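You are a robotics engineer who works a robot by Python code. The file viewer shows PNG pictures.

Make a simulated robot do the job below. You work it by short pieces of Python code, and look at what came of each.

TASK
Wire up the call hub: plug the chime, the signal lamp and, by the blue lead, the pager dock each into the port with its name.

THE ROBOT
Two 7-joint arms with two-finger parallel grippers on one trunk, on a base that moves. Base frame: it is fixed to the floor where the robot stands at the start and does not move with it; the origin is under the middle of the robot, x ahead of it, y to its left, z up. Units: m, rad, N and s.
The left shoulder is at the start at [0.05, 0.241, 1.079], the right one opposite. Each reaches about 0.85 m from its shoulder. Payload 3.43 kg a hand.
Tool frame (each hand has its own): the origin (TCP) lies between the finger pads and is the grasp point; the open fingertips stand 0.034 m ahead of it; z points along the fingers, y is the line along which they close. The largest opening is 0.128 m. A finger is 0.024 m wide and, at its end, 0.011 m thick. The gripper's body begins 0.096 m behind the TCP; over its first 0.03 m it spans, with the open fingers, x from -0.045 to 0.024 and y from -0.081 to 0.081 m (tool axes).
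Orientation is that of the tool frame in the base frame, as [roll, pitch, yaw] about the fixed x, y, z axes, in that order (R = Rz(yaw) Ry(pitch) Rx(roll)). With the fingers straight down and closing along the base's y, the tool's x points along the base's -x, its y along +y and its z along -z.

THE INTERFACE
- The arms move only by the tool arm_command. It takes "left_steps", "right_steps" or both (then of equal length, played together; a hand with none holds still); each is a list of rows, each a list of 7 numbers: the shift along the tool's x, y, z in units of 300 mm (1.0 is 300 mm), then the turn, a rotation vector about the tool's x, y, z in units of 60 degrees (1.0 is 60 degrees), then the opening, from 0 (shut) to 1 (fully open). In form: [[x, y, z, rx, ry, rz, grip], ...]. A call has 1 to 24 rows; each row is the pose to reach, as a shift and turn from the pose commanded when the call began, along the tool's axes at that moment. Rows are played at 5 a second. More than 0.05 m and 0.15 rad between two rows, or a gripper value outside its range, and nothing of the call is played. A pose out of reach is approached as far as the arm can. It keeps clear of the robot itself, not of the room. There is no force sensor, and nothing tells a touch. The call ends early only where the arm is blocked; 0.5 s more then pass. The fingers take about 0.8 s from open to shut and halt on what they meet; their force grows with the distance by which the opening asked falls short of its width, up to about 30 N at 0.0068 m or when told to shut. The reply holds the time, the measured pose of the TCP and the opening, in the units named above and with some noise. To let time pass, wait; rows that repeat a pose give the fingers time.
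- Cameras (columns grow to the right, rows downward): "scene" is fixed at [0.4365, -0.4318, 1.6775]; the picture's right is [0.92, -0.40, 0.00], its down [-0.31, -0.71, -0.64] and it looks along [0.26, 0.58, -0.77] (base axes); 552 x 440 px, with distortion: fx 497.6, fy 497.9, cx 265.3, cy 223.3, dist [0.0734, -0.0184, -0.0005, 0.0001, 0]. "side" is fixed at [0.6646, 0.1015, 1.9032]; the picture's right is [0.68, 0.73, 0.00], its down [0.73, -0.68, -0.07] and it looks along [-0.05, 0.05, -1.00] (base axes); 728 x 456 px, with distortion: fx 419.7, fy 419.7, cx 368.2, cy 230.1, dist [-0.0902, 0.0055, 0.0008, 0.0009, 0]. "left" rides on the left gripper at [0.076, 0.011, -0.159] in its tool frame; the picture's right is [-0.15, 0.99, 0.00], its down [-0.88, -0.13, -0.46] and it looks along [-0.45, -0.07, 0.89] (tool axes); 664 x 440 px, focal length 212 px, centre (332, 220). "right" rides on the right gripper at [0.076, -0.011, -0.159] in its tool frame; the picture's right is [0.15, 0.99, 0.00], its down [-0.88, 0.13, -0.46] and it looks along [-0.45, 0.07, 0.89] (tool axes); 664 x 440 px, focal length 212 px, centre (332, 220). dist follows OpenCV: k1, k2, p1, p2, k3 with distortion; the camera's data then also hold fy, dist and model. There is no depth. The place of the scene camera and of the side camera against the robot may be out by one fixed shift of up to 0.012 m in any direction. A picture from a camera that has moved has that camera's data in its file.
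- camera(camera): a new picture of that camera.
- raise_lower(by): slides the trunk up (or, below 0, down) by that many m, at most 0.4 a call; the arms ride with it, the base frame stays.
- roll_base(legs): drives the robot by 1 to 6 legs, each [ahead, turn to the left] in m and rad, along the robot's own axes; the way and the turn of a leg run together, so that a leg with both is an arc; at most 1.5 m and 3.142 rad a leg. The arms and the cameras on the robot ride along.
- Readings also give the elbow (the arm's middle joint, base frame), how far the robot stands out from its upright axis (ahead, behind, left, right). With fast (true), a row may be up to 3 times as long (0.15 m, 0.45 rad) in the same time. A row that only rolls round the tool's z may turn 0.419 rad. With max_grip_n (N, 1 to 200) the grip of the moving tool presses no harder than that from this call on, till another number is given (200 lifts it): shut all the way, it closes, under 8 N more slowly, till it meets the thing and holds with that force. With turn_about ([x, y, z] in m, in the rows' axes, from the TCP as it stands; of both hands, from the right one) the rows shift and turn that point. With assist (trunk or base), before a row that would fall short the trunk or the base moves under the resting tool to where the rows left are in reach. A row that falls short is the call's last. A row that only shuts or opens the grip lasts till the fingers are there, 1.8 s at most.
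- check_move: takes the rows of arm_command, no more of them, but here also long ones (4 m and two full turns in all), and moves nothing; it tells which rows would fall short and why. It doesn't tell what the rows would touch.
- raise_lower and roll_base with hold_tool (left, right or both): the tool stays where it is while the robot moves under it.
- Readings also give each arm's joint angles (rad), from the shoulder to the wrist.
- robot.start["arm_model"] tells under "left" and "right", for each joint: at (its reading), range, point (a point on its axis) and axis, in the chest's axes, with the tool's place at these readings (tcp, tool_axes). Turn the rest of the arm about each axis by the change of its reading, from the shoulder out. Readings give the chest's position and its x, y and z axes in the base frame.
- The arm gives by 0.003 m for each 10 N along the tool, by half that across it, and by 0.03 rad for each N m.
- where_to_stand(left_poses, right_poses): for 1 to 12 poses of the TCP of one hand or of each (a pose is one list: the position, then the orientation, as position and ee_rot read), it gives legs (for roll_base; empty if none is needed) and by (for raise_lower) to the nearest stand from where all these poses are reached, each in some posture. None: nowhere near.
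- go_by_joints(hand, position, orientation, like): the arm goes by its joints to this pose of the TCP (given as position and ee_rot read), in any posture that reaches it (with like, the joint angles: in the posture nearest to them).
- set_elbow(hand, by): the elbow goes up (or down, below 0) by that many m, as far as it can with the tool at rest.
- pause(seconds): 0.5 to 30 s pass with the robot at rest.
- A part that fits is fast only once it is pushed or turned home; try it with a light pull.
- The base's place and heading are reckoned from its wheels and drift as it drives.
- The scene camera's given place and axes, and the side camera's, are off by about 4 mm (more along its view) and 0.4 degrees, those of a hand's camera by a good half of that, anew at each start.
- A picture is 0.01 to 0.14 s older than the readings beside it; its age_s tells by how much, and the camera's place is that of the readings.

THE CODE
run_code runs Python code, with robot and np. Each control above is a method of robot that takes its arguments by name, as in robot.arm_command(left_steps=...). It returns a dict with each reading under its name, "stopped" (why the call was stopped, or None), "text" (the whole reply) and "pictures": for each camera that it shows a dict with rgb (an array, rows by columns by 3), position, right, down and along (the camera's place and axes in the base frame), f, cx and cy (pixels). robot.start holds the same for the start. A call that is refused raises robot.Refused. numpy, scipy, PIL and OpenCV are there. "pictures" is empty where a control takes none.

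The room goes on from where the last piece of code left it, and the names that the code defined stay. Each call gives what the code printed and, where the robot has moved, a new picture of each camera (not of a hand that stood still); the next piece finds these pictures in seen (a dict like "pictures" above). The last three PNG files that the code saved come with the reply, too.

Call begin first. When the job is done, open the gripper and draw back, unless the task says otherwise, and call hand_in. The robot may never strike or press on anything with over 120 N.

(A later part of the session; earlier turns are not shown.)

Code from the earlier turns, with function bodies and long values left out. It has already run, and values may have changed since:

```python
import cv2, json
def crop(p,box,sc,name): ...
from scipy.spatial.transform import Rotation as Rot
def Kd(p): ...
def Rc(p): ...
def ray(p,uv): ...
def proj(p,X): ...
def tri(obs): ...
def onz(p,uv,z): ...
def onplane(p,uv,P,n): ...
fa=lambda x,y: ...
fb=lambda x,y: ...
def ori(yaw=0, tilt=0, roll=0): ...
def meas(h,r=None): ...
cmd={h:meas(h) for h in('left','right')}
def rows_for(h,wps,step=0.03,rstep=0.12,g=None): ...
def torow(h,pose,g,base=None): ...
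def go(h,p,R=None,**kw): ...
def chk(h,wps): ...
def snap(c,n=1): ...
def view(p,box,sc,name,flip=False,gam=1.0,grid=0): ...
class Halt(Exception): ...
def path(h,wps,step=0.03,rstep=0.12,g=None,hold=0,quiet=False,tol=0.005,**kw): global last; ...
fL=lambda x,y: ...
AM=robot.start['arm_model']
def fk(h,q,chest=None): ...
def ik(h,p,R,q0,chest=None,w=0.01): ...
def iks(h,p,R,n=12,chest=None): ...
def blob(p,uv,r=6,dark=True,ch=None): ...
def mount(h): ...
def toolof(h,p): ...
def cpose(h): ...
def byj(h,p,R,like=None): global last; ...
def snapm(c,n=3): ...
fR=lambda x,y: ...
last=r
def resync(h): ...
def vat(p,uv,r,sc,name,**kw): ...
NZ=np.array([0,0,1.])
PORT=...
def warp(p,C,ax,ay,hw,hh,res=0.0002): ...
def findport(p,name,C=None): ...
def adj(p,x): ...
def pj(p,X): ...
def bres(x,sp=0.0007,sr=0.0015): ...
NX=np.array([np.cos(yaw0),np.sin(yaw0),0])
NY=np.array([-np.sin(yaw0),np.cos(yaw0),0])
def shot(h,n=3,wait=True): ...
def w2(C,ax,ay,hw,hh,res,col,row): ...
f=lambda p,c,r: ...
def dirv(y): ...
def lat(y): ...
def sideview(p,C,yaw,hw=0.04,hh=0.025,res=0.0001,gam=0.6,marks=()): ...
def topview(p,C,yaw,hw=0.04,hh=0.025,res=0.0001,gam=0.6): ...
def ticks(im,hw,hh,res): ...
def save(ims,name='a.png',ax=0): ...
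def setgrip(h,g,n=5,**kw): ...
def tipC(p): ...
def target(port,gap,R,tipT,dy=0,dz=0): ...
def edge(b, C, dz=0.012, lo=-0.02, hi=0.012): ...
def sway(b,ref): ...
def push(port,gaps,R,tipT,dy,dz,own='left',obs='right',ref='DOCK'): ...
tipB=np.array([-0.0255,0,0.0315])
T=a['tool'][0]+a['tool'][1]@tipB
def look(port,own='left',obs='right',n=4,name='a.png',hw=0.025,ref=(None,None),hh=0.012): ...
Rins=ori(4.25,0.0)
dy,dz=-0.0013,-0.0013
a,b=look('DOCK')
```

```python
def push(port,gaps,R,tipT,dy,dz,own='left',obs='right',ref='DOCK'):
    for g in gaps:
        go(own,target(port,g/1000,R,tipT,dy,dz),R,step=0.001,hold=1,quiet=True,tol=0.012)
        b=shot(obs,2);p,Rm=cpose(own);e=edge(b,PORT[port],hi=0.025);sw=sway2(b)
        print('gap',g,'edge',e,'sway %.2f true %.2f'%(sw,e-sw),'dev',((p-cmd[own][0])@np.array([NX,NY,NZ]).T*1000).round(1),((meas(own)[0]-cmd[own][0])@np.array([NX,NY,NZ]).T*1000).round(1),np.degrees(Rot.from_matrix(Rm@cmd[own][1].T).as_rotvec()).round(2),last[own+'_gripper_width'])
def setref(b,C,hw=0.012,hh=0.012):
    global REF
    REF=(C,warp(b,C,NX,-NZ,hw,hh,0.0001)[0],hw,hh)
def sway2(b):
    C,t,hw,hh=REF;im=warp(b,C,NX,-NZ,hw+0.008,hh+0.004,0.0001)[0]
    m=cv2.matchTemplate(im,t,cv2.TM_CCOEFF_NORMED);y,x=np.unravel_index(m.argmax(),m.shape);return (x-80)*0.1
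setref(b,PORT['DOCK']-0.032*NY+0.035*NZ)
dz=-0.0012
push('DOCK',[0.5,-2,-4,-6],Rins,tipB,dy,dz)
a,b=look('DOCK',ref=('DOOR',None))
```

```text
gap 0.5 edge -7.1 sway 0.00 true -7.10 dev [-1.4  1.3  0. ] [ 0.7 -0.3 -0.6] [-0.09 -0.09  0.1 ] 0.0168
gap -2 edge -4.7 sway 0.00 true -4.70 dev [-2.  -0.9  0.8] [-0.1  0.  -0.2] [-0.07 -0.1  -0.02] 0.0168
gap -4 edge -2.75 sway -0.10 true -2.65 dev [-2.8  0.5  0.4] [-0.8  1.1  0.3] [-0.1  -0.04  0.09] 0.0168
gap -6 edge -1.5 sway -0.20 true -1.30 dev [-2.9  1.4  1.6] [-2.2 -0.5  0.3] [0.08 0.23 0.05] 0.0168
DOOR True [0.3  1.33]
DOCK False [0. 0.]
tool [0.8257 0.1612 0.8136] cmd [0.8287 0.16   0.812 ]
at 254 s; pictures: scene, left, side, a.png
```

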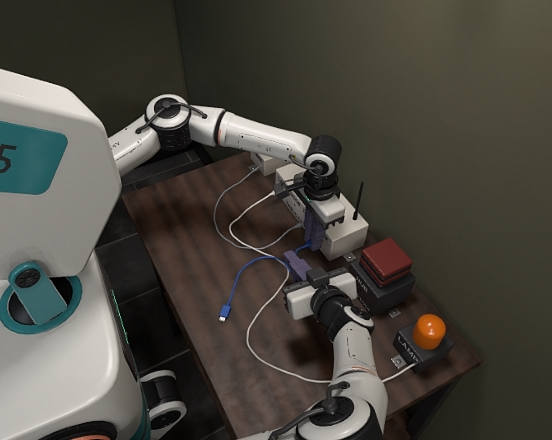

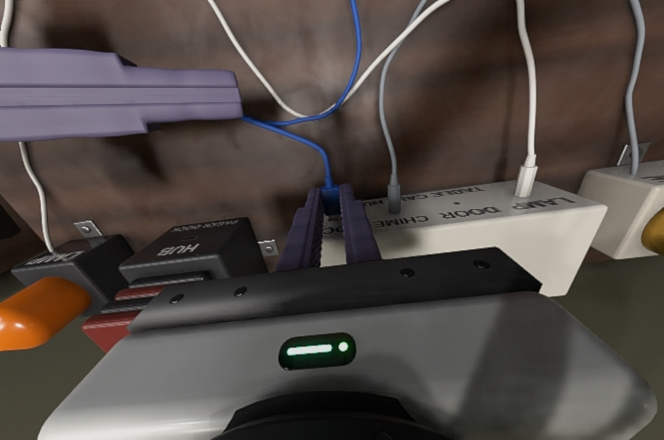

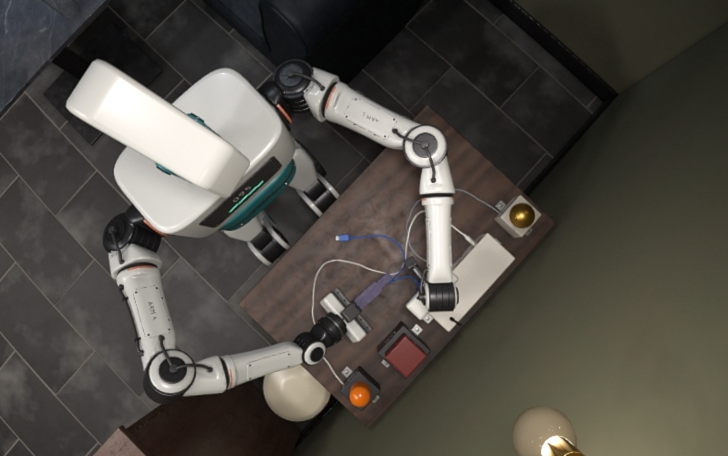

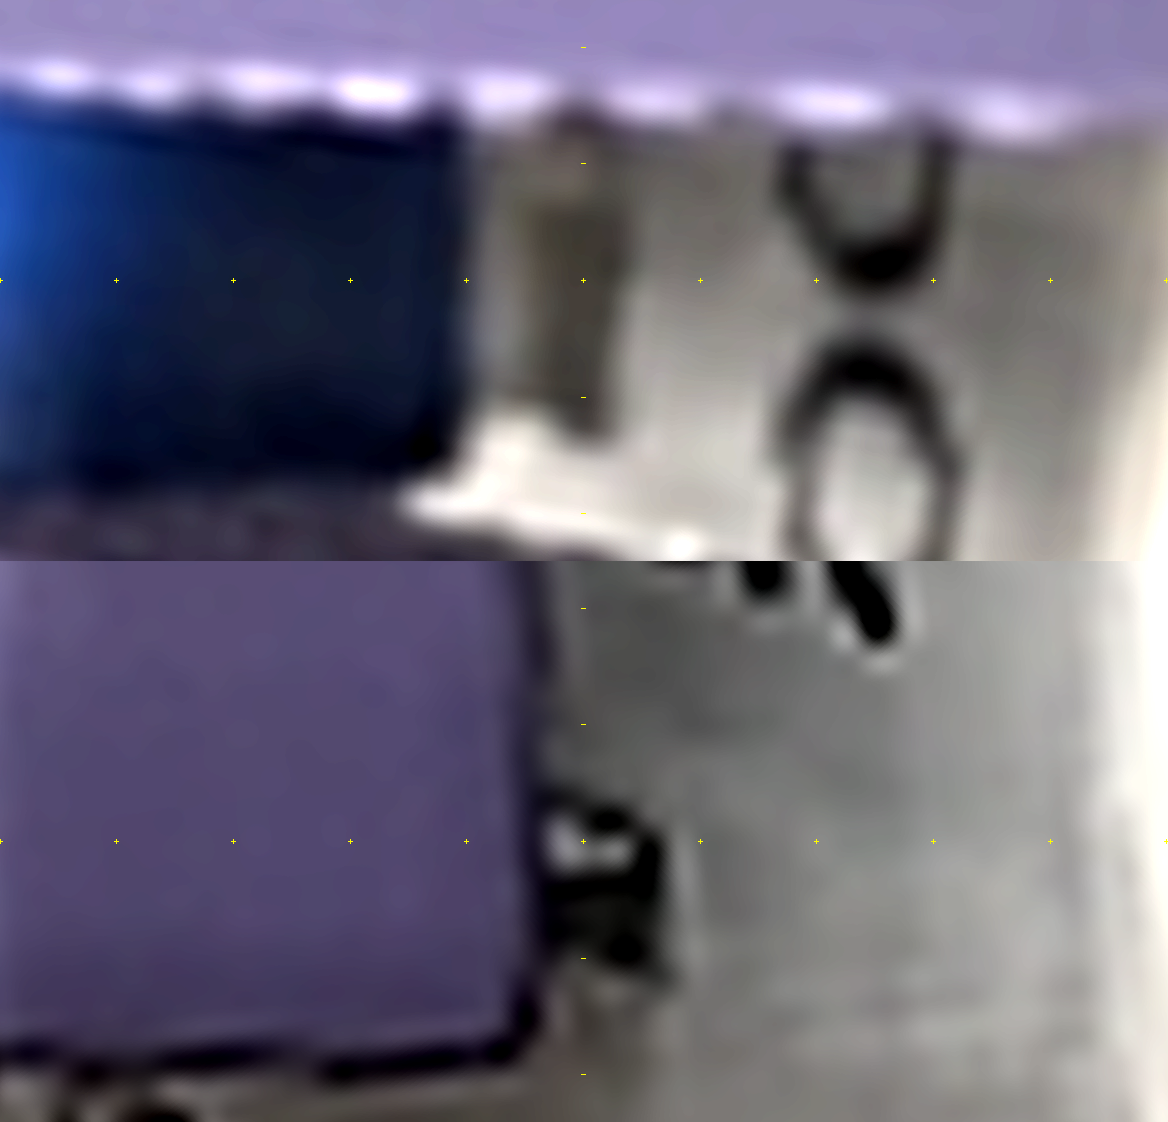

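```python
dy=-0.0015
R2_=ori(4.25,0.4)
push('DOCK',[-8,-10,-12],R2_,tipB,dy,dz)
a,b=look('DOCK',ref=('DOOR',None))
```

```text
gap -8 edge -1.1 sway -0.30 true -0.80 dev [-4.2  1.5  1.1] [-2.8  0.9  1.5] [ 0.26  0.52 -0.01] 0.0168
gap -10 edge 0.6 sway 0.30 true 0.30 dev [-5.3  1.6  1.2] [-4.4  0.3  1.1] [0.41 0.74 0.07] 0.0168
gap -12 edge 1.1 sway 0.80 true 0.30 dev [-7.   0.7  0.9] [-4.2  0.2  0.1] [ 0.39  0.93 -0.11] 0.0168
DOOR True [ 0.76 -1.33]
DOCK False [0. 0.]
tool [0.8274 0.1604 0.8128] cmd [0.8344 0.1602 0.8118]
at 258 s; pictures: scene, side, a.png
```

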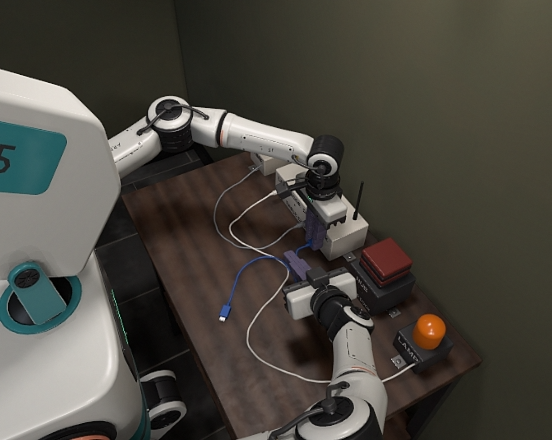

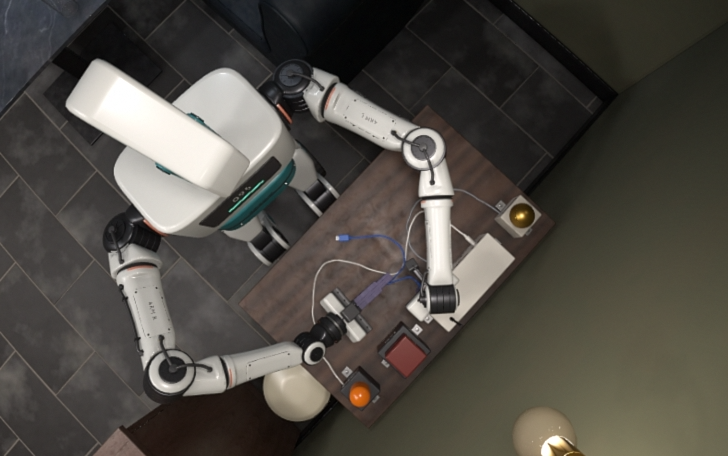

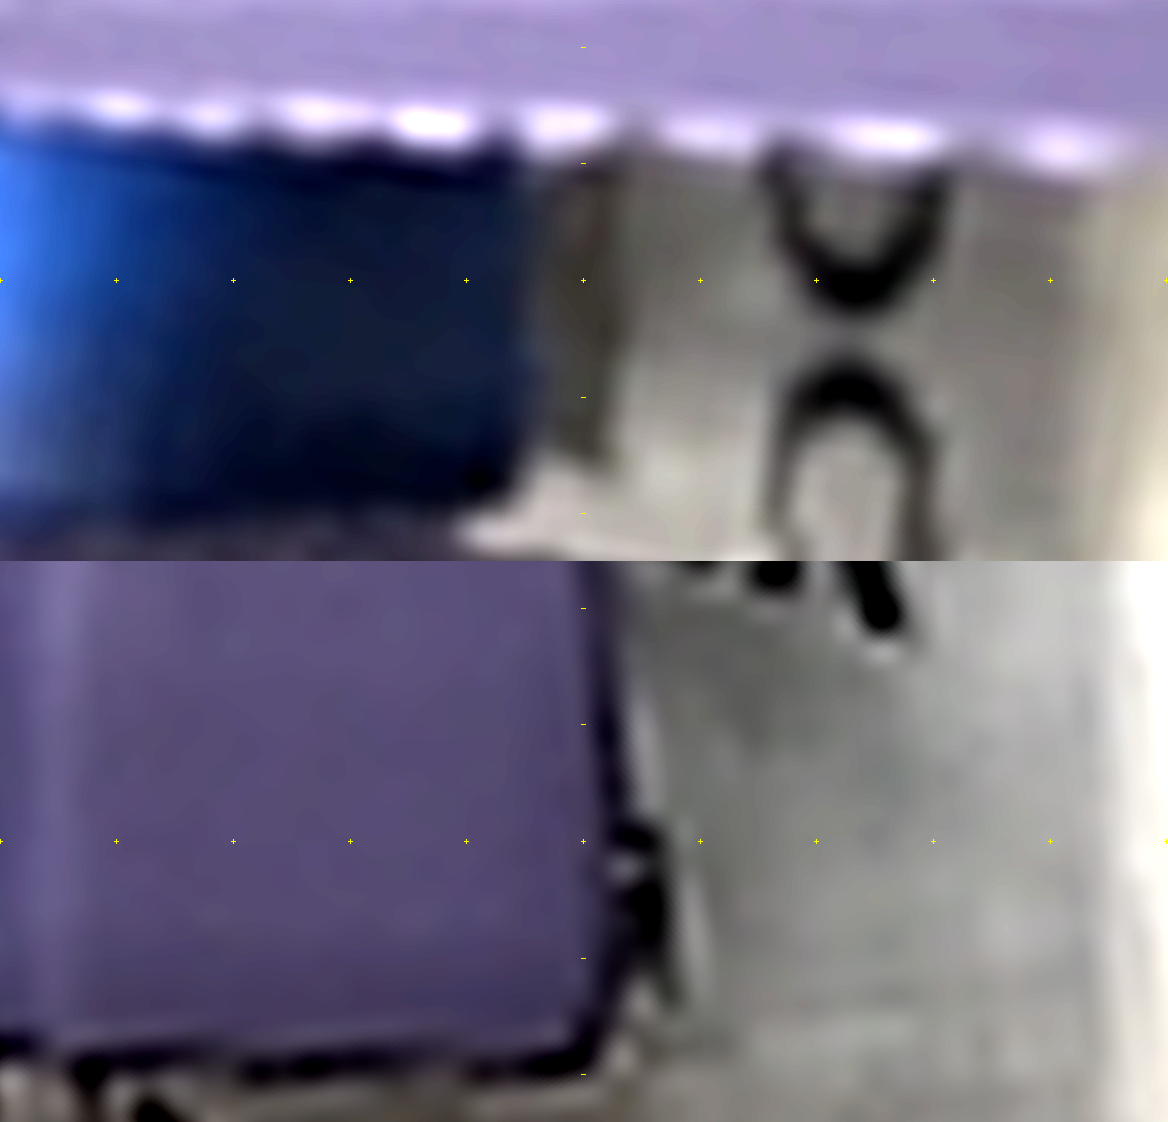

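```python
R2_=ori(4.25,0.8)
push('DOCK',[-13.5,-15,-16.5],R2_,tipB,dy,dz)
a,b=look('DOCK',ref=('DOOR',None))
```

```text
gap -13.5 edge 4.55 sway 3.30 true 1.25 dev [-5.3  0.2  2.2] [-2.9 -0.7 -0.3] [ 0.27  0.89 -0.07] 0.0168
gap -15 edge 5.9 sway 4.50 true 1.40 dev [-4.2  0.6  0.8] [-4.1 -0.3  0.5] [ 0.04  0.84 -0.11] 0.0168
gap -16.5 edge 6.1 sway 5.20 true 0.90 dev [-5.9  1.   1.5] [-5.5 -0.3  0.6] [ 0.15  1.06 -0.03] 0.0168
DOOR True [-0.07  0.97]
DOCK False [0. 0.]
tool [0.8328 0.1611 0.8131] cmd [0.8387 0.1605 0.8117]
at 262 s; pictures: scene, left, side, a.png
```

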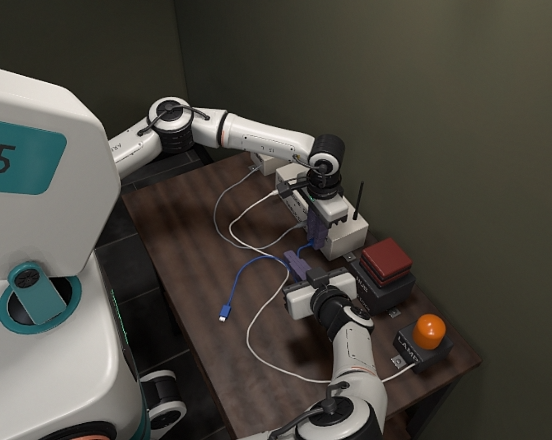

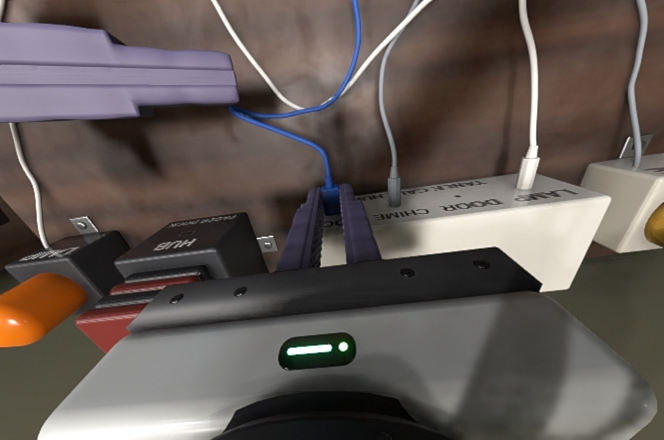

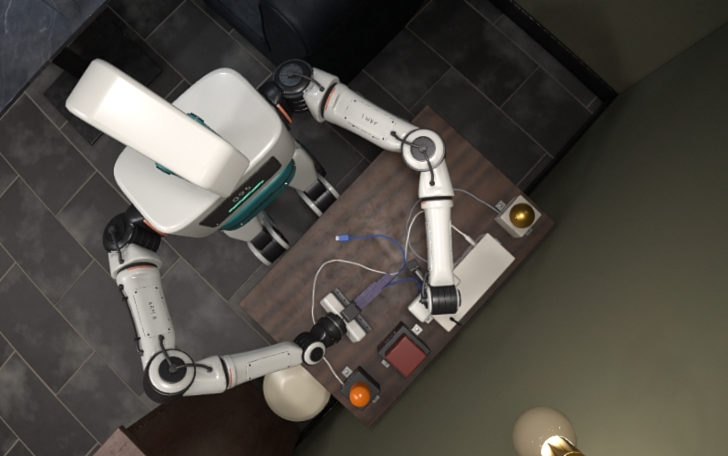

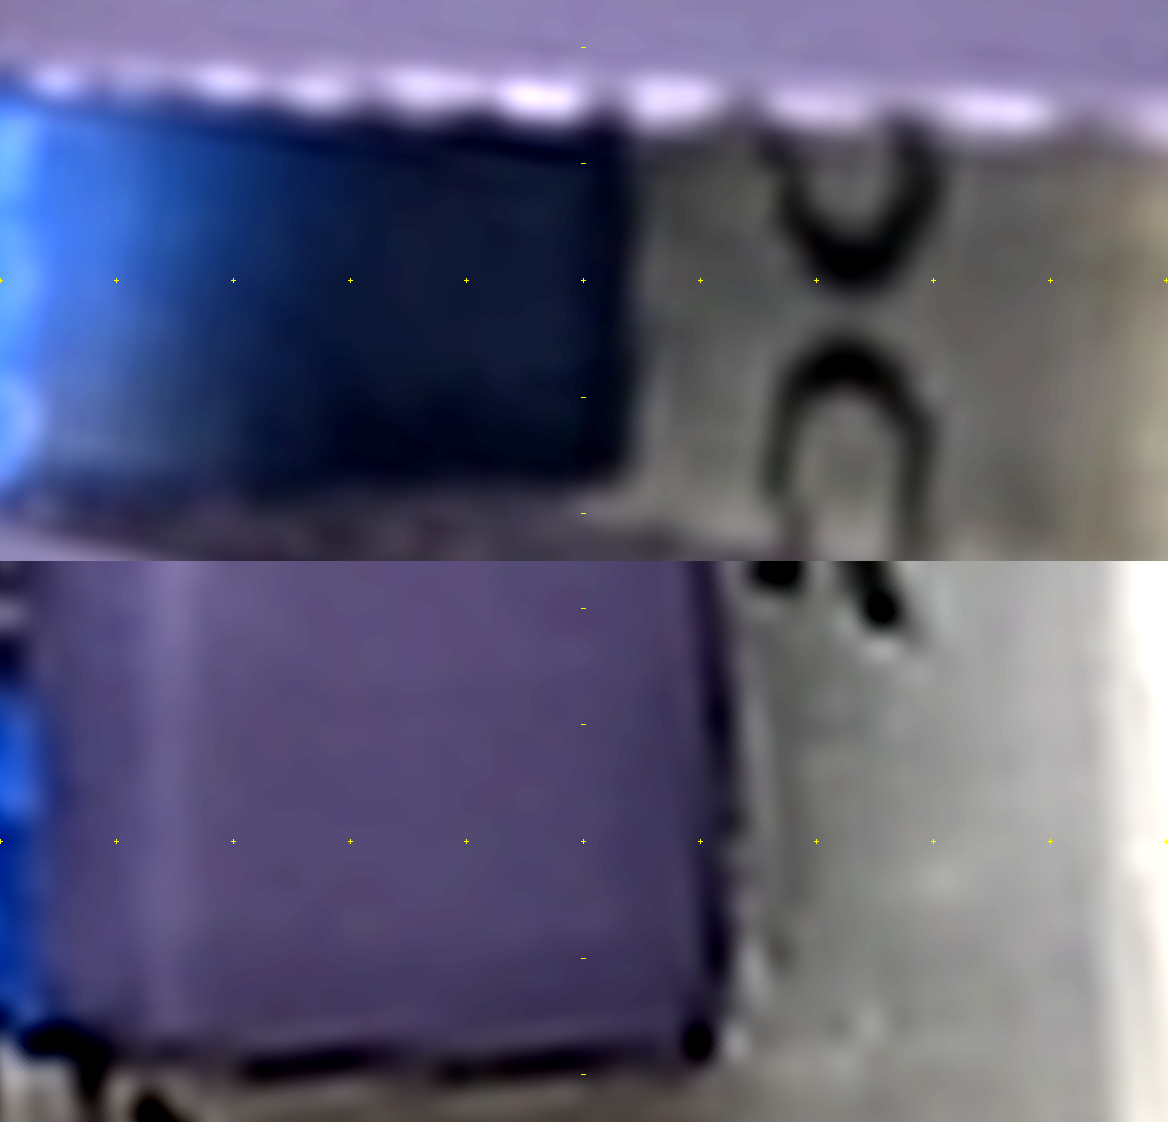

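```python
setref(b,PORT['DOCK']+0.026*NX+0.015*NZ,0.008,0.015)
push('DOCK',[-18,-19,-14,-11.5,-10.5,-16,-12],R2_,tipB,dy,dz)
setgrip('left',0.28,3)
go('left',cmd['left'][0]+[-0.004,0,0.055],None,step=0.01)
a,b=look('DOCK',hw=0.045,hh=0.02,ref=('DOOR',None))
```

```text
gap -18 edge 6.0 sway -0.10 true 6.10 dev [-7.1 -0.3  1.3] [-6.8 -0.2  0.7] [ 0.    1.23 -0.13] 0.0168
gap -19 edge 6.0 sway 0.00 true 6.00 dev [-8.  -0.4  1.3] [-7.8 -0.3  0.7] [ 0.06  1.32 -0.11] 0.0168
gap -14 edge 5.95 sway -0.10 true 6.05 dev [-5.1  0.2  1.3] [-3.1 -0.3  0.5] [ 0.2   0.72 -0.09] 0.0168
gap -11.5 edge 5.7 sway -0.10 true 5.80 dev [-0.3  1.8  1. ] [-0.9 -0.2  0.3] [ 0.06  0.27 -0.05] 0.0168
gap -10.5 edge 5.6 sway -0.20 true 5.80 dev [-1.3  0.3  0.9] [-0.  -0.3  0.3] [0.01 0.05 0.07] 0.0168
gap -16 edge 6.15 sway 0.00 true 6.15 dev [-5.8  1.4  1.2] [-5.1 -0.3  0.5] [ 0.11  0.85 -0.14] 0.0168
gap -12 edge 5.7 sway -0.20 true 5.90 dev [-1.4  0.8  1.2] [-1.4 -0.3  0.3] [0.09 0.26 0.01] 0.0168
left at [0.8337 0.1601 0.8125] err mm [-0.5 -0.1  0.8] deg [ 0.02  0.17 -0.03] w 0.036 q [ 1.71  0.37 -1.79  1.1  -1.39  1.48 -2.37] elb [0.5874, 0.336, 1.0714]
left at [0.8298 0.1614 0.8677] err mm [-0.4  1.2  1. ] deg [ 0.02  0.17 -0.03] w 0.036 q [ 1.79  0.37 -1.75  1.09 -1.35  1.58 -2.37] elb [0.5877, 0.3386, 1.0952]
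DOOR True [-1.01  2.3 ]
DOCK False [0. 0.]
tool [0.8298 0.1608 0.8679] cmd [0.8302 0.1602 0.8667]
at 276 s; pictures: scene, left, side, a.png
```

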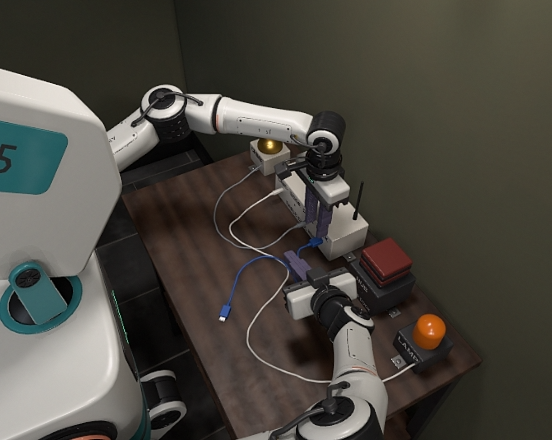

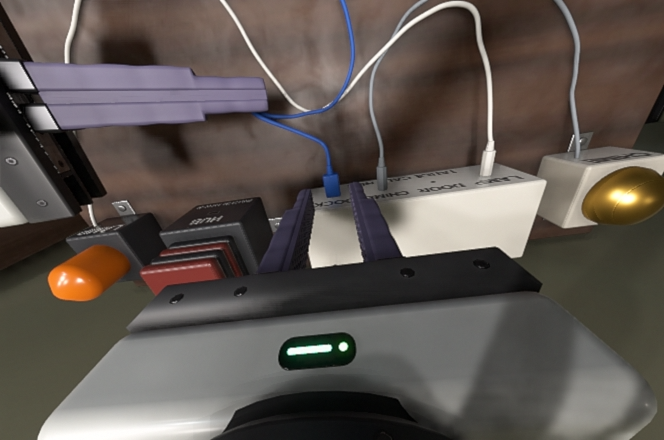

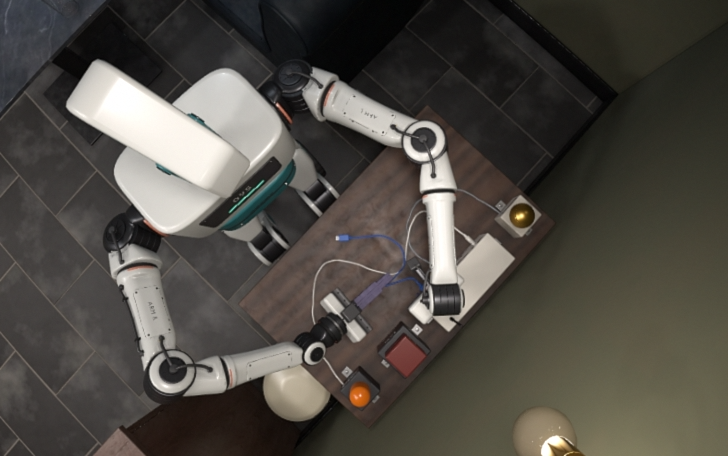

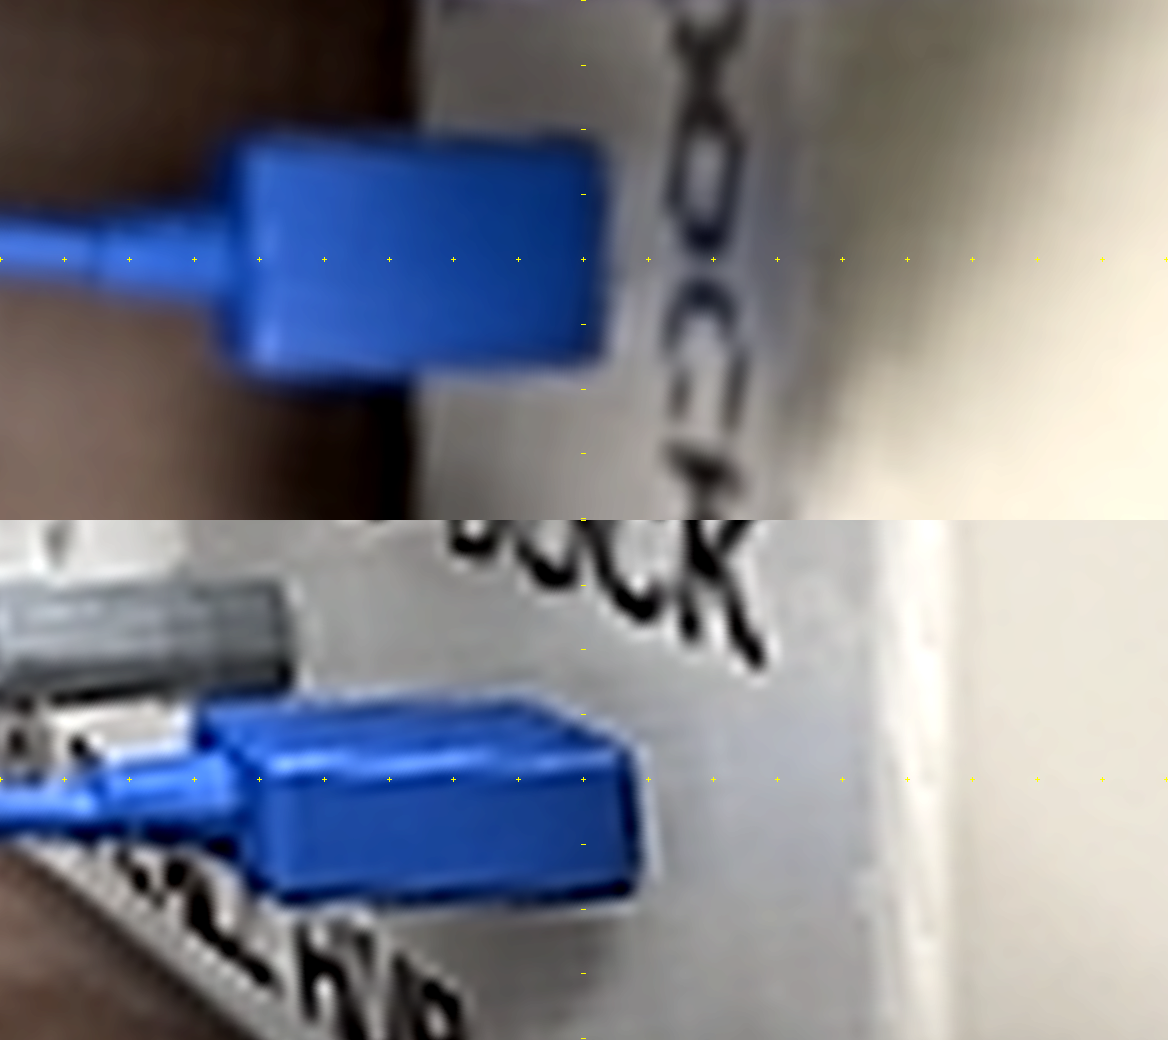

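```python
path('left',[([0.80,0.19,0.92],ori(4,0)),([0.70,0.36,0.93],ori(4,0))])
path('right',[([0.73,0.05,0.90],ori(75,62)),([0.73,0.0,0.92],ori(45,55)),([0.70,-0.08,0.93],ori(0,15))])
r=robot.roll_base(legs=[[0.0,0.14]]);last=r;print(r['text'])
resync('left');resync('right')
Sd=snapm('side',4);view(Sd,(300,150,520,370),4,'a.png',gam=0.8)
```

```text
left at [0.7001 0.3603 0.9301] err mm [0.1 0.3 0.1] deg [-0.08 -0.18  0.16] w 0.036 q [ 2.    1.08 -1.73  1.67 -1.35  1.77 -2.48] elb [0.4446, 0.5078, 1.101]
right at [ 0.6972 -0.0799  0.9283] err mm [-2.8  0.1 -1.7] deg [ 0.14 -0.13 -0.05] w 0.0 q [ 2.23  0.45 -1.94  1.88 -1.28  1.3  -1.82] elb [0.5298, -0.3561, 1.2066]
time: 283.9
left_position: [0.6458, 0.4204, 0.9295]
left_ee_rot: [-3.14, 0.0, -2.925]
left_gripper_width: 0.036
left_joint angles: [2.0, 1.075, -1.724, 1.663, -1.346, 1.775, -2.477]
left_elbow: [0.3751, 0.5285, 1.1014]
right_position: [0.7063, -0.0155, 0.929]
right_ee_rot: [3.137, 0.265, -3.0]
right_gripper_width: 0.0
right_joint angles: [2.232, 0.454, -1.939, 1.878, -1.279, 1.293, -1.819]
right_elbow: [0.5804, -0.3135, 1.2053]
trunk travel left (down, up): [-0.206, 0.195]
robot x, y, heading: [0.2461, 0.0012, 0.148]
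stands out: [0.502, 0.28, 0.569, 0.425]
chest position: [0.2483, 0.0008, 1.0359]
chest axes: [[0.9893, 0.1458, 0.0], [-0.1458, 0.9893, -0.0002], [0.0, 0.0002, 1.0]]
at 284 s; pictures: scene, right, left, side, a.png
```

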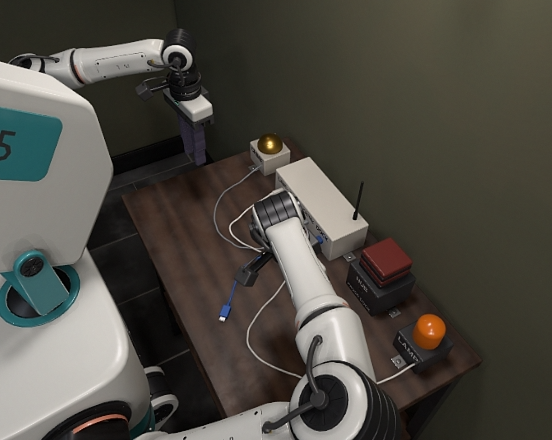

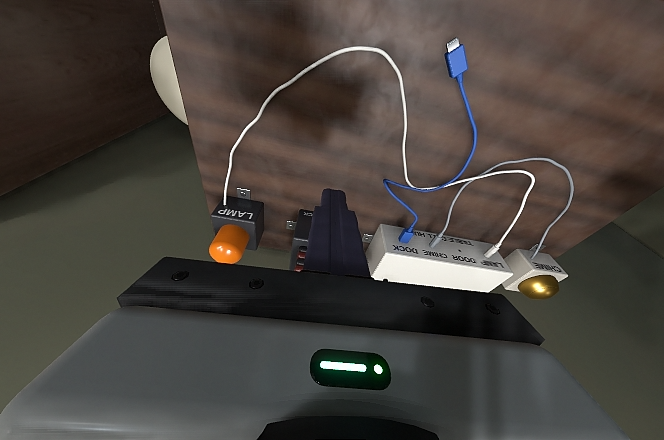

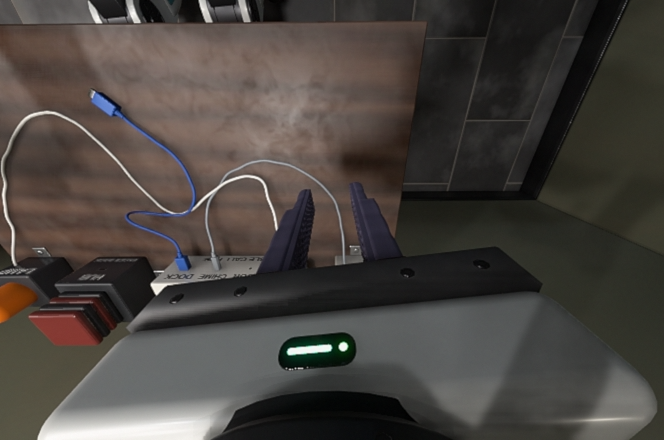

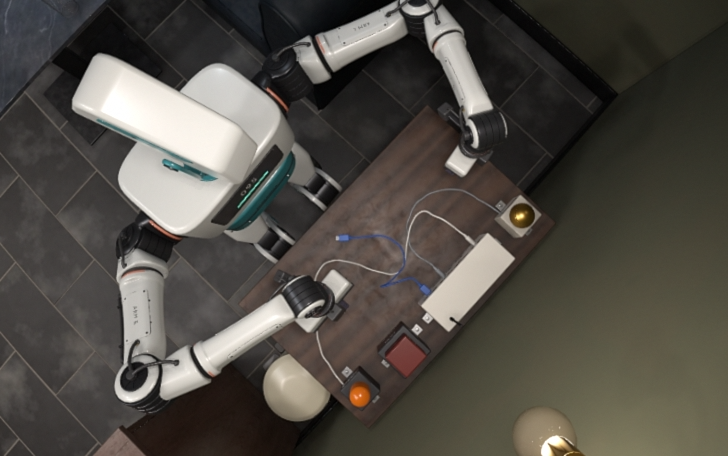

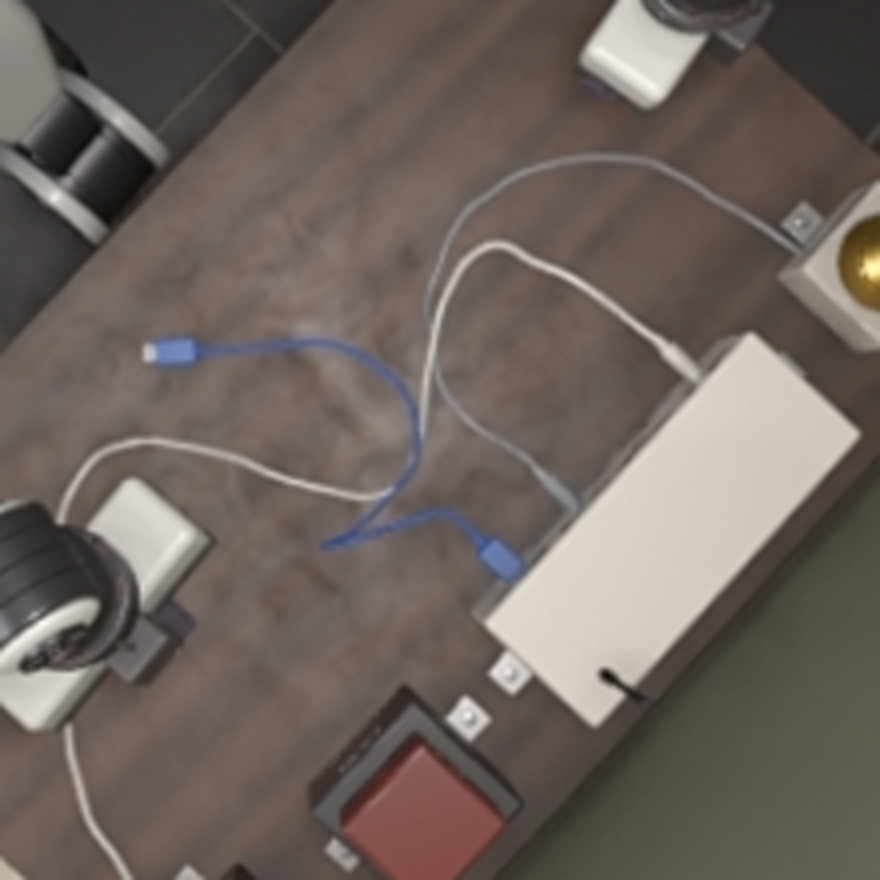

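```python
Rr=shot('right');print(onz(Rr,(456,61),0.7505),onz(Rr,(453,43),0.747))
Wp=[([0.65,0.03,0.90],ori(-70,0)),([0.60,0.085,0.86],ori(-110,0)),([0.585,0.092,0.815],ori(-135,0))]
r=chk('right',Wp+[([0.58,0.09,0.777],ori(-135,0))])
path('right',Wp[:2],g=0.5);Ba=shot('right')
path('right',Wp[2:]);Bb=shot('right')
C=onz(Rr,(456,61),0.7505)
save([topview(Ba,C,-135),topview(Bb,C,-135)])
```

```text
[0.5833 0.094  0.7505] [0.5703 0.0818 0.747 ]
every row is in reach
right at [0.5992 0.0857 0.8596] err mm [-0.8  0.7 -0.4] deg [-0.12 -0.17 -0.27] w 0.064 q [ 2.32 -0.01 -2.13  1.76 -0.81  1.03  0.26] elb [0.5635, -0.1745, 1.2369]
right at [0.5843 0.0925 0.8149] err mm [-0.7  0.5 -0.1] deg [-0.19  0.06 -0.08] w 0.064 q [ 2.33 -0.13 -2.23  1.8  -0.76  0.86  0.7 ] elb [0.5537, -0.1421, 1.2367]
at 291 s; pictures: scene, right, side, a.png
```

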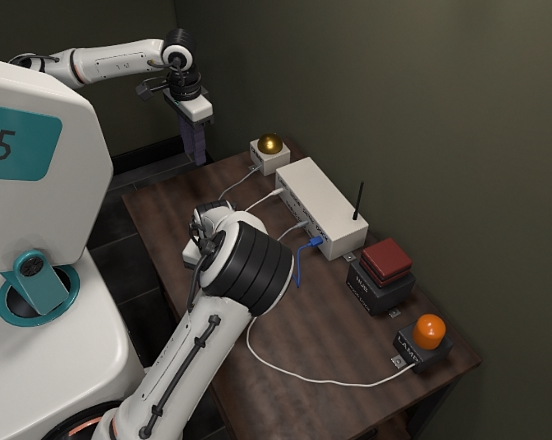

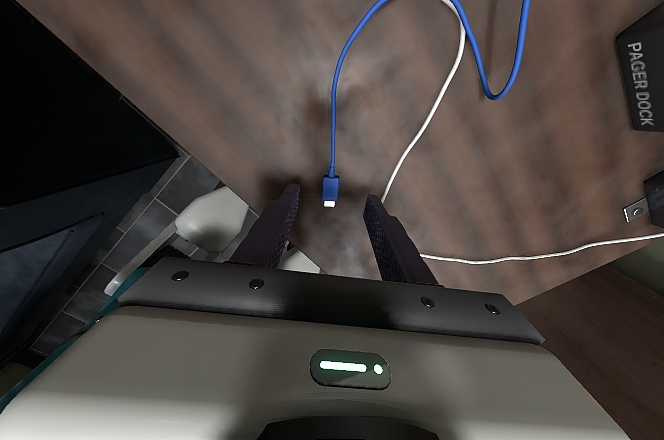

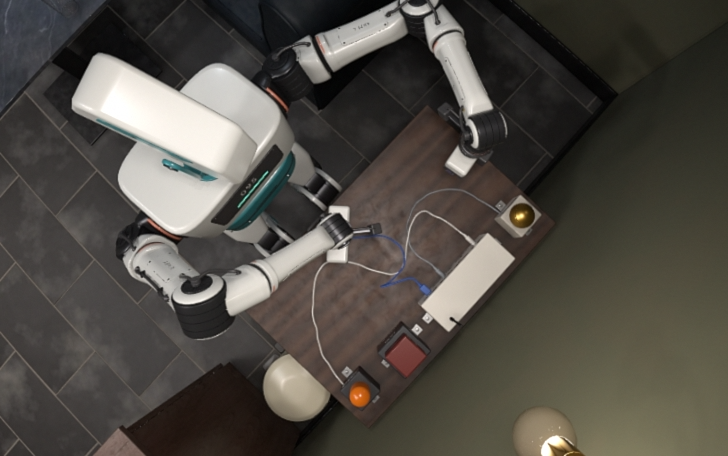

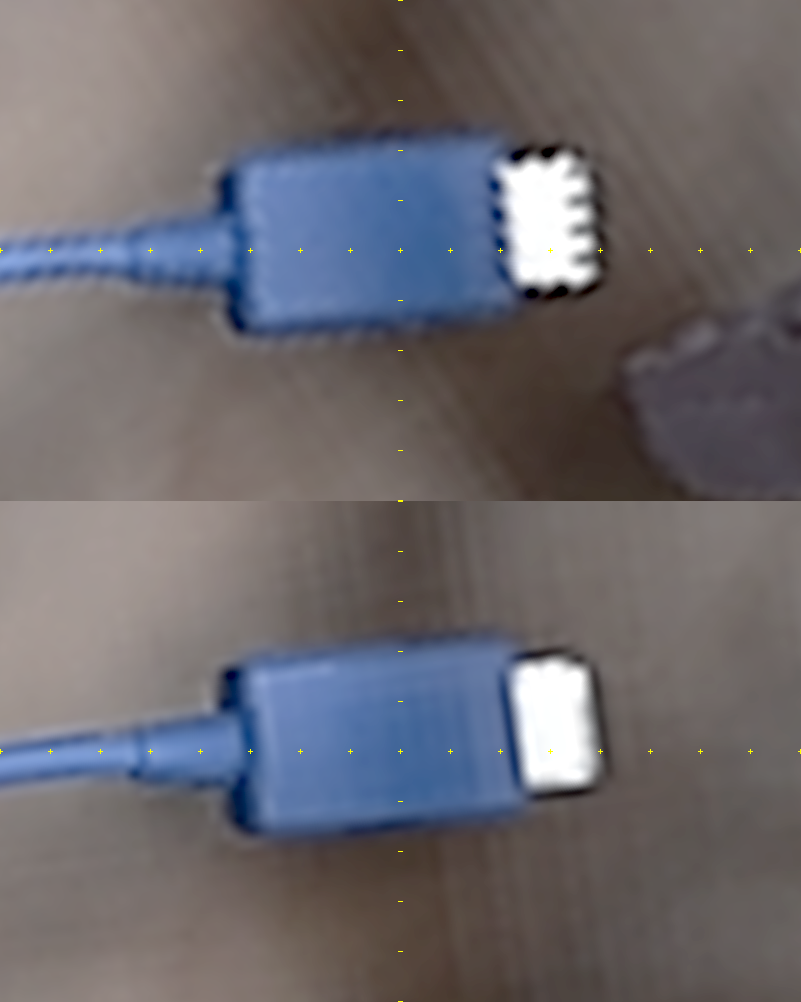

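```python
gy=-130.3;gc=C-0.002*dirv(-135)+0.0016*lat(-135);gp=gc-0.003*dirv(gy);print(gc)
go('right',[gp[0],gp[1],0.80],ori(gy,0),g=0.32,hold=2)
go('right',[gp[0],gp[1],0.7775],None,step=0.006)
a=shot('right');print(a['tool'][0]);save([topview(a,gc,gy)])
```

```text
[0.5859 0.0943 0.7505]
right at [0.5875 0.0966 0.7984] err mm [-0.3 -0.  -1.6] deg [-0.02 -0.03 -0.25] w 0.0408 q [ 2.28 -0.15 -2.24  1.78 -0.8   0.84  0.64] elb [0.5604, -0.1338, 1.2265]
right at [0.5882 0.0984 0.7774] err mm [ 0.4  1.8 -0.1] deg [ 0.07 -0.1  -0.25] w 0.0408 q [ 2.21 -0.15 -2.24  1.78 -0.9   0.83  0.71] elb [0.5718, -0.1335, 1.2062]
[0.5868 0.0976 0.7775]
at 294 s; pictures: scene, right, side, a.png
```

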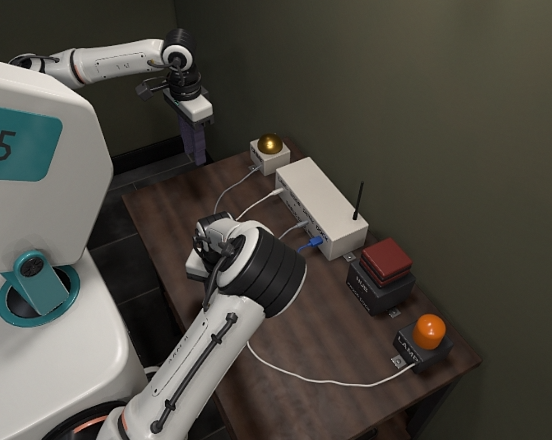

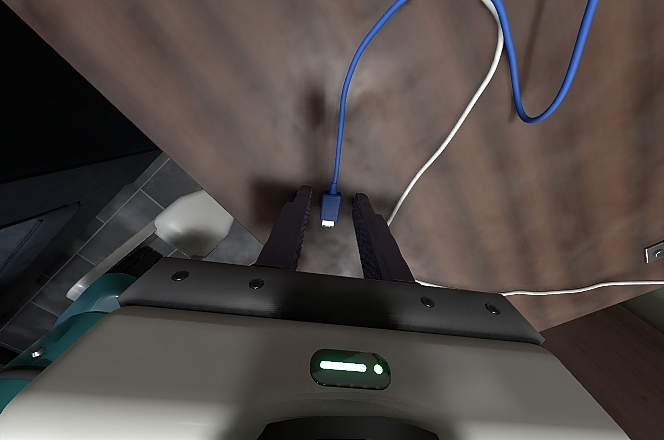

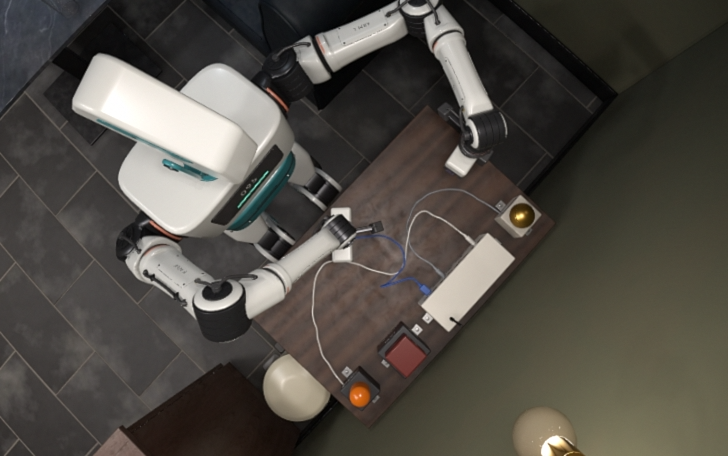

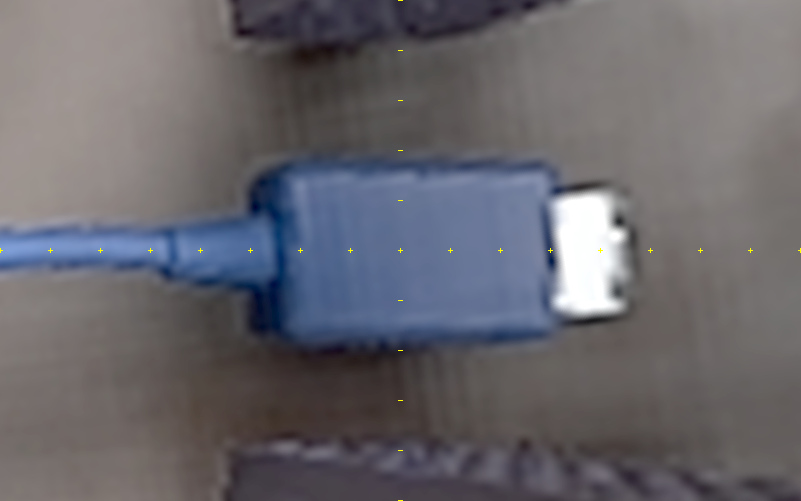

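```python
gp2=gp-0.0007*lat(gy)+0.002*dirv(gy)
go('right',[gp2[0],gp2[1],0.776],None,hold=1)
setgrip('right',0.18,2,quiet=True)
setgrip('right',0.0,2)
go('right',[gp2[0]+0.005,gp2[1],0.83],None,step=0.01)
a=shot('right');save([topview(a,tipC(a),gy)])
```

```text
right at [0.5858 0.097  0.7756] err mm [-0.2  1.5 -0.4] deg [ 0.03 -0.14 -0.37] w 0.0408 q [ 2.21 -0.15 -2.24  1.78 -0.9   0.82  0.72] elb [0.5723, -0.1341, 1.2078]
right at [0.5857 0.0972 0.7756] err mm [-0.3  1.7 -0.4] deg [ 0.03 -0.14 -0.37] w 0.0168 q [ 2.21 -0.15 -2.24  1.78 -0.9   0.82  0.72] elb [0.5723, -0.1341, 1.2078]
right at [0.5906 0.0954 0.8302] err mm [-0.4 -0.1  0.2] deg [ 0.03 -0.14 -0.37] w 0.0168 q [ 2.29 -0.08 -2.15  1.77 -0.83  0.96  0.66] elb [0.5646, -0.1563, 1.2271]
at 298 s; pictures: scene, right, side, a.png
```

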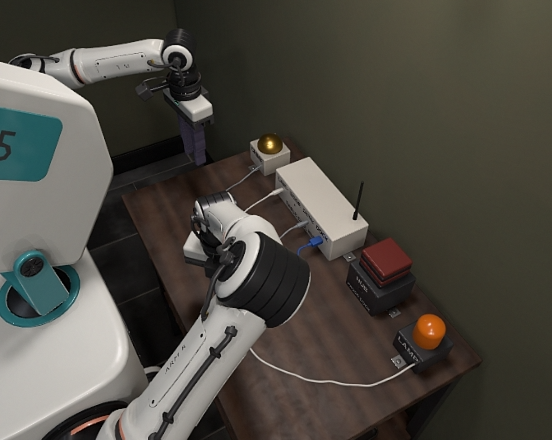

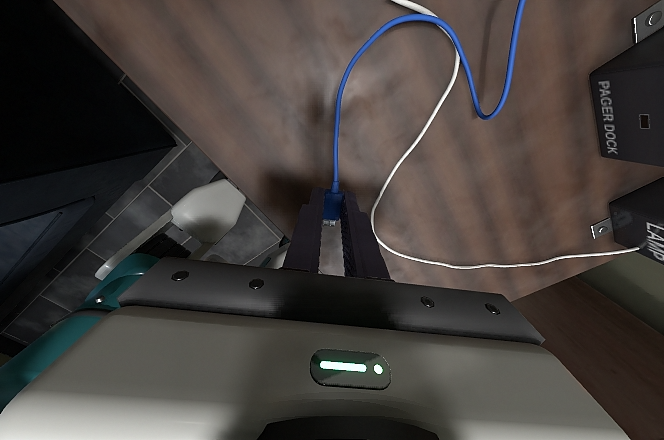

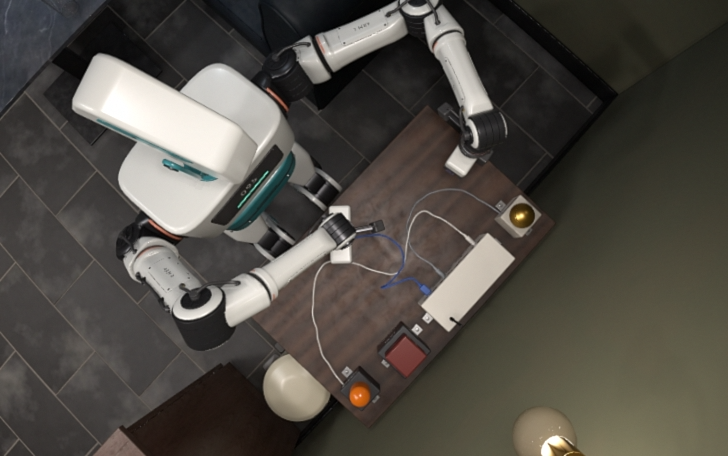

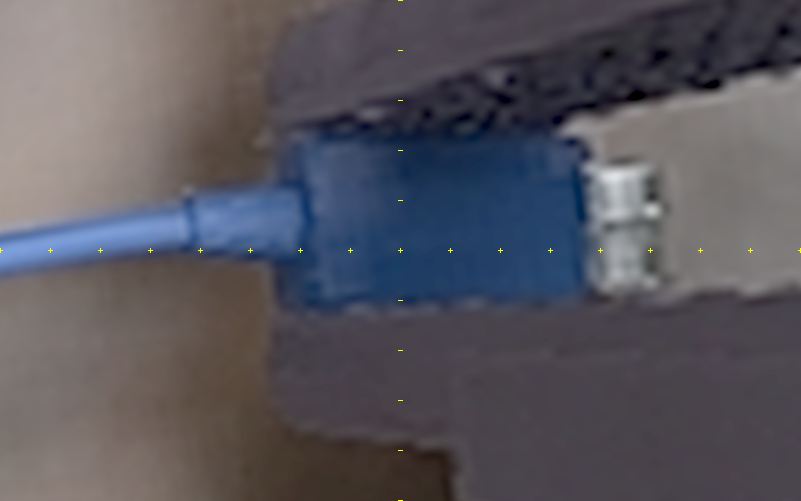

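```python
tipC2=np.array([-0.026,0.0,0.0320]);Rins=ori(4.25,0.3)
Wp=[([0.62,0.03,0.86],ori(-100,0)),([0.70,-0.035,0.86],ori(-50,0)),([0.775,-0.01,0.84],ori(-5,0)),(target('HUB',0.03,Rins,tipC2),Rins)]
r=chk('right',Wp+[(target('HUB',-0.02,Rins,tipC2),Rins)])
path('right',Wp,step=0.015,rstep=0.08)
o=iks('left',[0.745,0.09,0.86],ori(-80,64),1) if False else None
def fk(h,q,chest=None):
    m=AM[h];R=np.eye(3);t=np.zeros(3);pts=[]
    for i in range(7):
        a=np.array(m['axis'][i]);a/=np.linalg.norm(a);p=np.array(m['point'][i])
        pts.append(R@p+t)
        Ri=Rot.from_rotvec(a*(q[i]-m['at'][i])).as_matrix()
        t=R@(p-Ri@p)+t;R=R@Ri
    c=np.array(last['chest position']);A=np.array(last['chest axes']).T
    return A@(R@np.array(m['tcp'])+t)+c,A@R@np.array(m['tool_axes']).T,np.array(pts)@A.T+c
print(fk('left',last['left_joint angles'])[0],meas('left')[0])
o=iks('left',[0.745,0.09,0.86],ori(-80,64),20)
o2=iks('left',[0.66,0.30,0.95],ori(-50,40),20)
```

```text
every row is in reach
right at [0.8032 0.0065 0.8125] err mm [-0.3  2.2 -1.1] deg [ 0.18 -0.49 -0.09] w 0.0168 q [ 1.83  0.23 -1.96  1.22 -1.22  1.35 -2.17] elb [0.6333, -0.2375, 1.1074]
[0.6447 0.4206 0.9307] [0.6457 0.4204 0.9296]
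   [ 1.35  0.75 -1.48  1.59 -0.77  0.78  1.98] margin 0.92 elbow [0.47 0.48 0.98]
   [ 0.86  0.55 -0.73  1.59  1.79 -1.17 -0.89] margin 0.84 elbow [0.45 0.43 0.87]
   [ 0.72  0.35 -0.43  1.59  1.55 -1.42 -0.87] margin 0.59 elbow [0.45 0.37 0.83]
   [ 1.99  0.52 -2.46  1.59 -2.67 -0.69 -2.03] margin 0.11 elbow [0.5  0.43 1.13]
   [ 1.04  1.2  -0.6   2.02  1.78 -1.39 -0.25] margin 0.49 elbow [0.33 0.55 0.99]
   [ 1.37  1.3  -1.01  2.02  1.88 -1.25 -0.29] margin 0.49 elbow [0.32 0.55 1.03]
   [-0.24  2.18  0.23  2.02 -0.55  0.71  2.36] margin 0.39 elbow [0.29 0.51 1.21]
   [ 1.75  1.34 -1.46  2.02 -1.18  1.15  2.81] margin 0.19 elbow [0.31 0.55 1.05]
   [ 2.63 -0.28  2.48  2.02 -1.83 -1.32 -2.24] margin 0.09 elbow [0.43 0.2  1.29]
   [ 2.64 -0.27  2.48  2.02  1.31  1.31  0.9 ] margin 0.08 elbow [0.43 0.2  1.29]
at 305 s; pictures: scene, right, side
```

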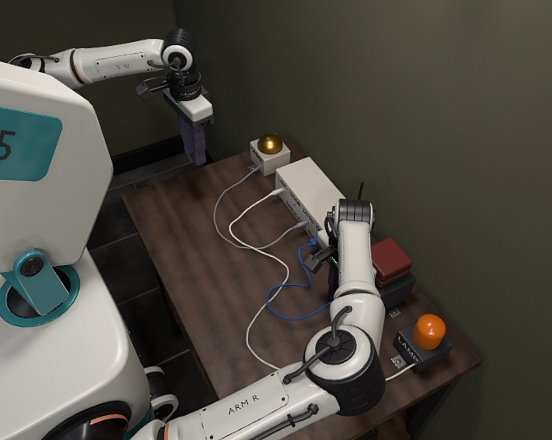

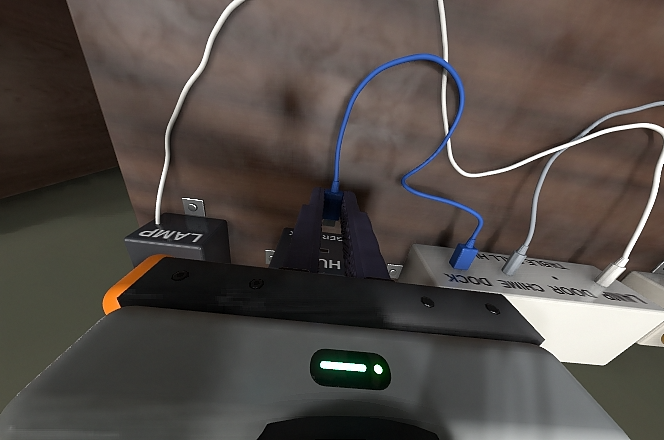

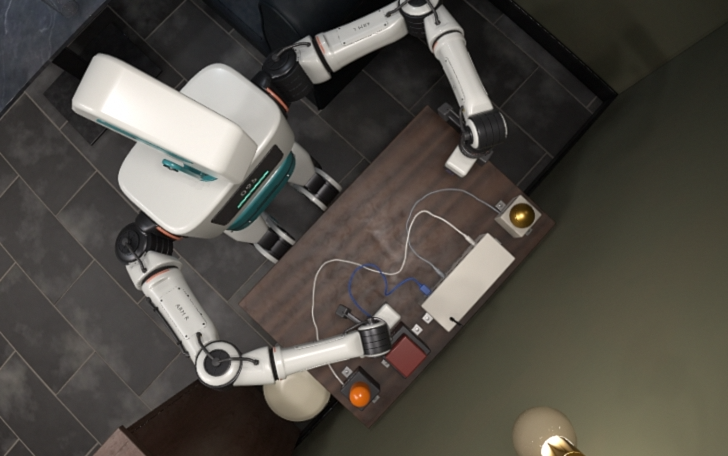

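```python
go('left',[0.64,0.42,0.98],ori(12,10))
q,e,m=ik('left',np.array([0.64,0.38,0.98]),ori(-20,25),np.array([2.0,1.3,-1.7,2.0,1.9,-1.3,0.1]));print(q,e,m)
try: byj('left',[0.64,0.38,0.98],ori(-20,25),like=q)
except robot.Refused as e: print('refused',e)
Wp=[([0.68,0.27,0.93],ori(-60,50)),([0.74,0.15,0.88],ori(-80,62)),([0.748,0.095,0.862],ori(-84,66))]
r=chk('left',Wp)
```

```text
left at [0.6399 0.4189 0.9807] err mm [-0.1 -1.1  0.7] deg [ 0.03  0.04 -0.1 ] w 0.036 q [ 2.09  1.14 -1.64  1.78 -1.39  1.78 -2.44] elb [0.3488, 0.5354, 1.1081]
[ 1.8811  1.3114 -1.3813  1.9903  1.7556 -1.5543  0.2304] 1.7442072082317596e-05 0.4528187737783438
None [0.6389 0.3805 0.9791] [1.791, 1.306, -1.271, 1.986, 1.745, -1.585, 0.229] [0.3105, 0.5548, 1.0609] [0.2483, 0.0014, 1.0333]
every row is in reach
at 313 s; pictures: scene, left, side
```

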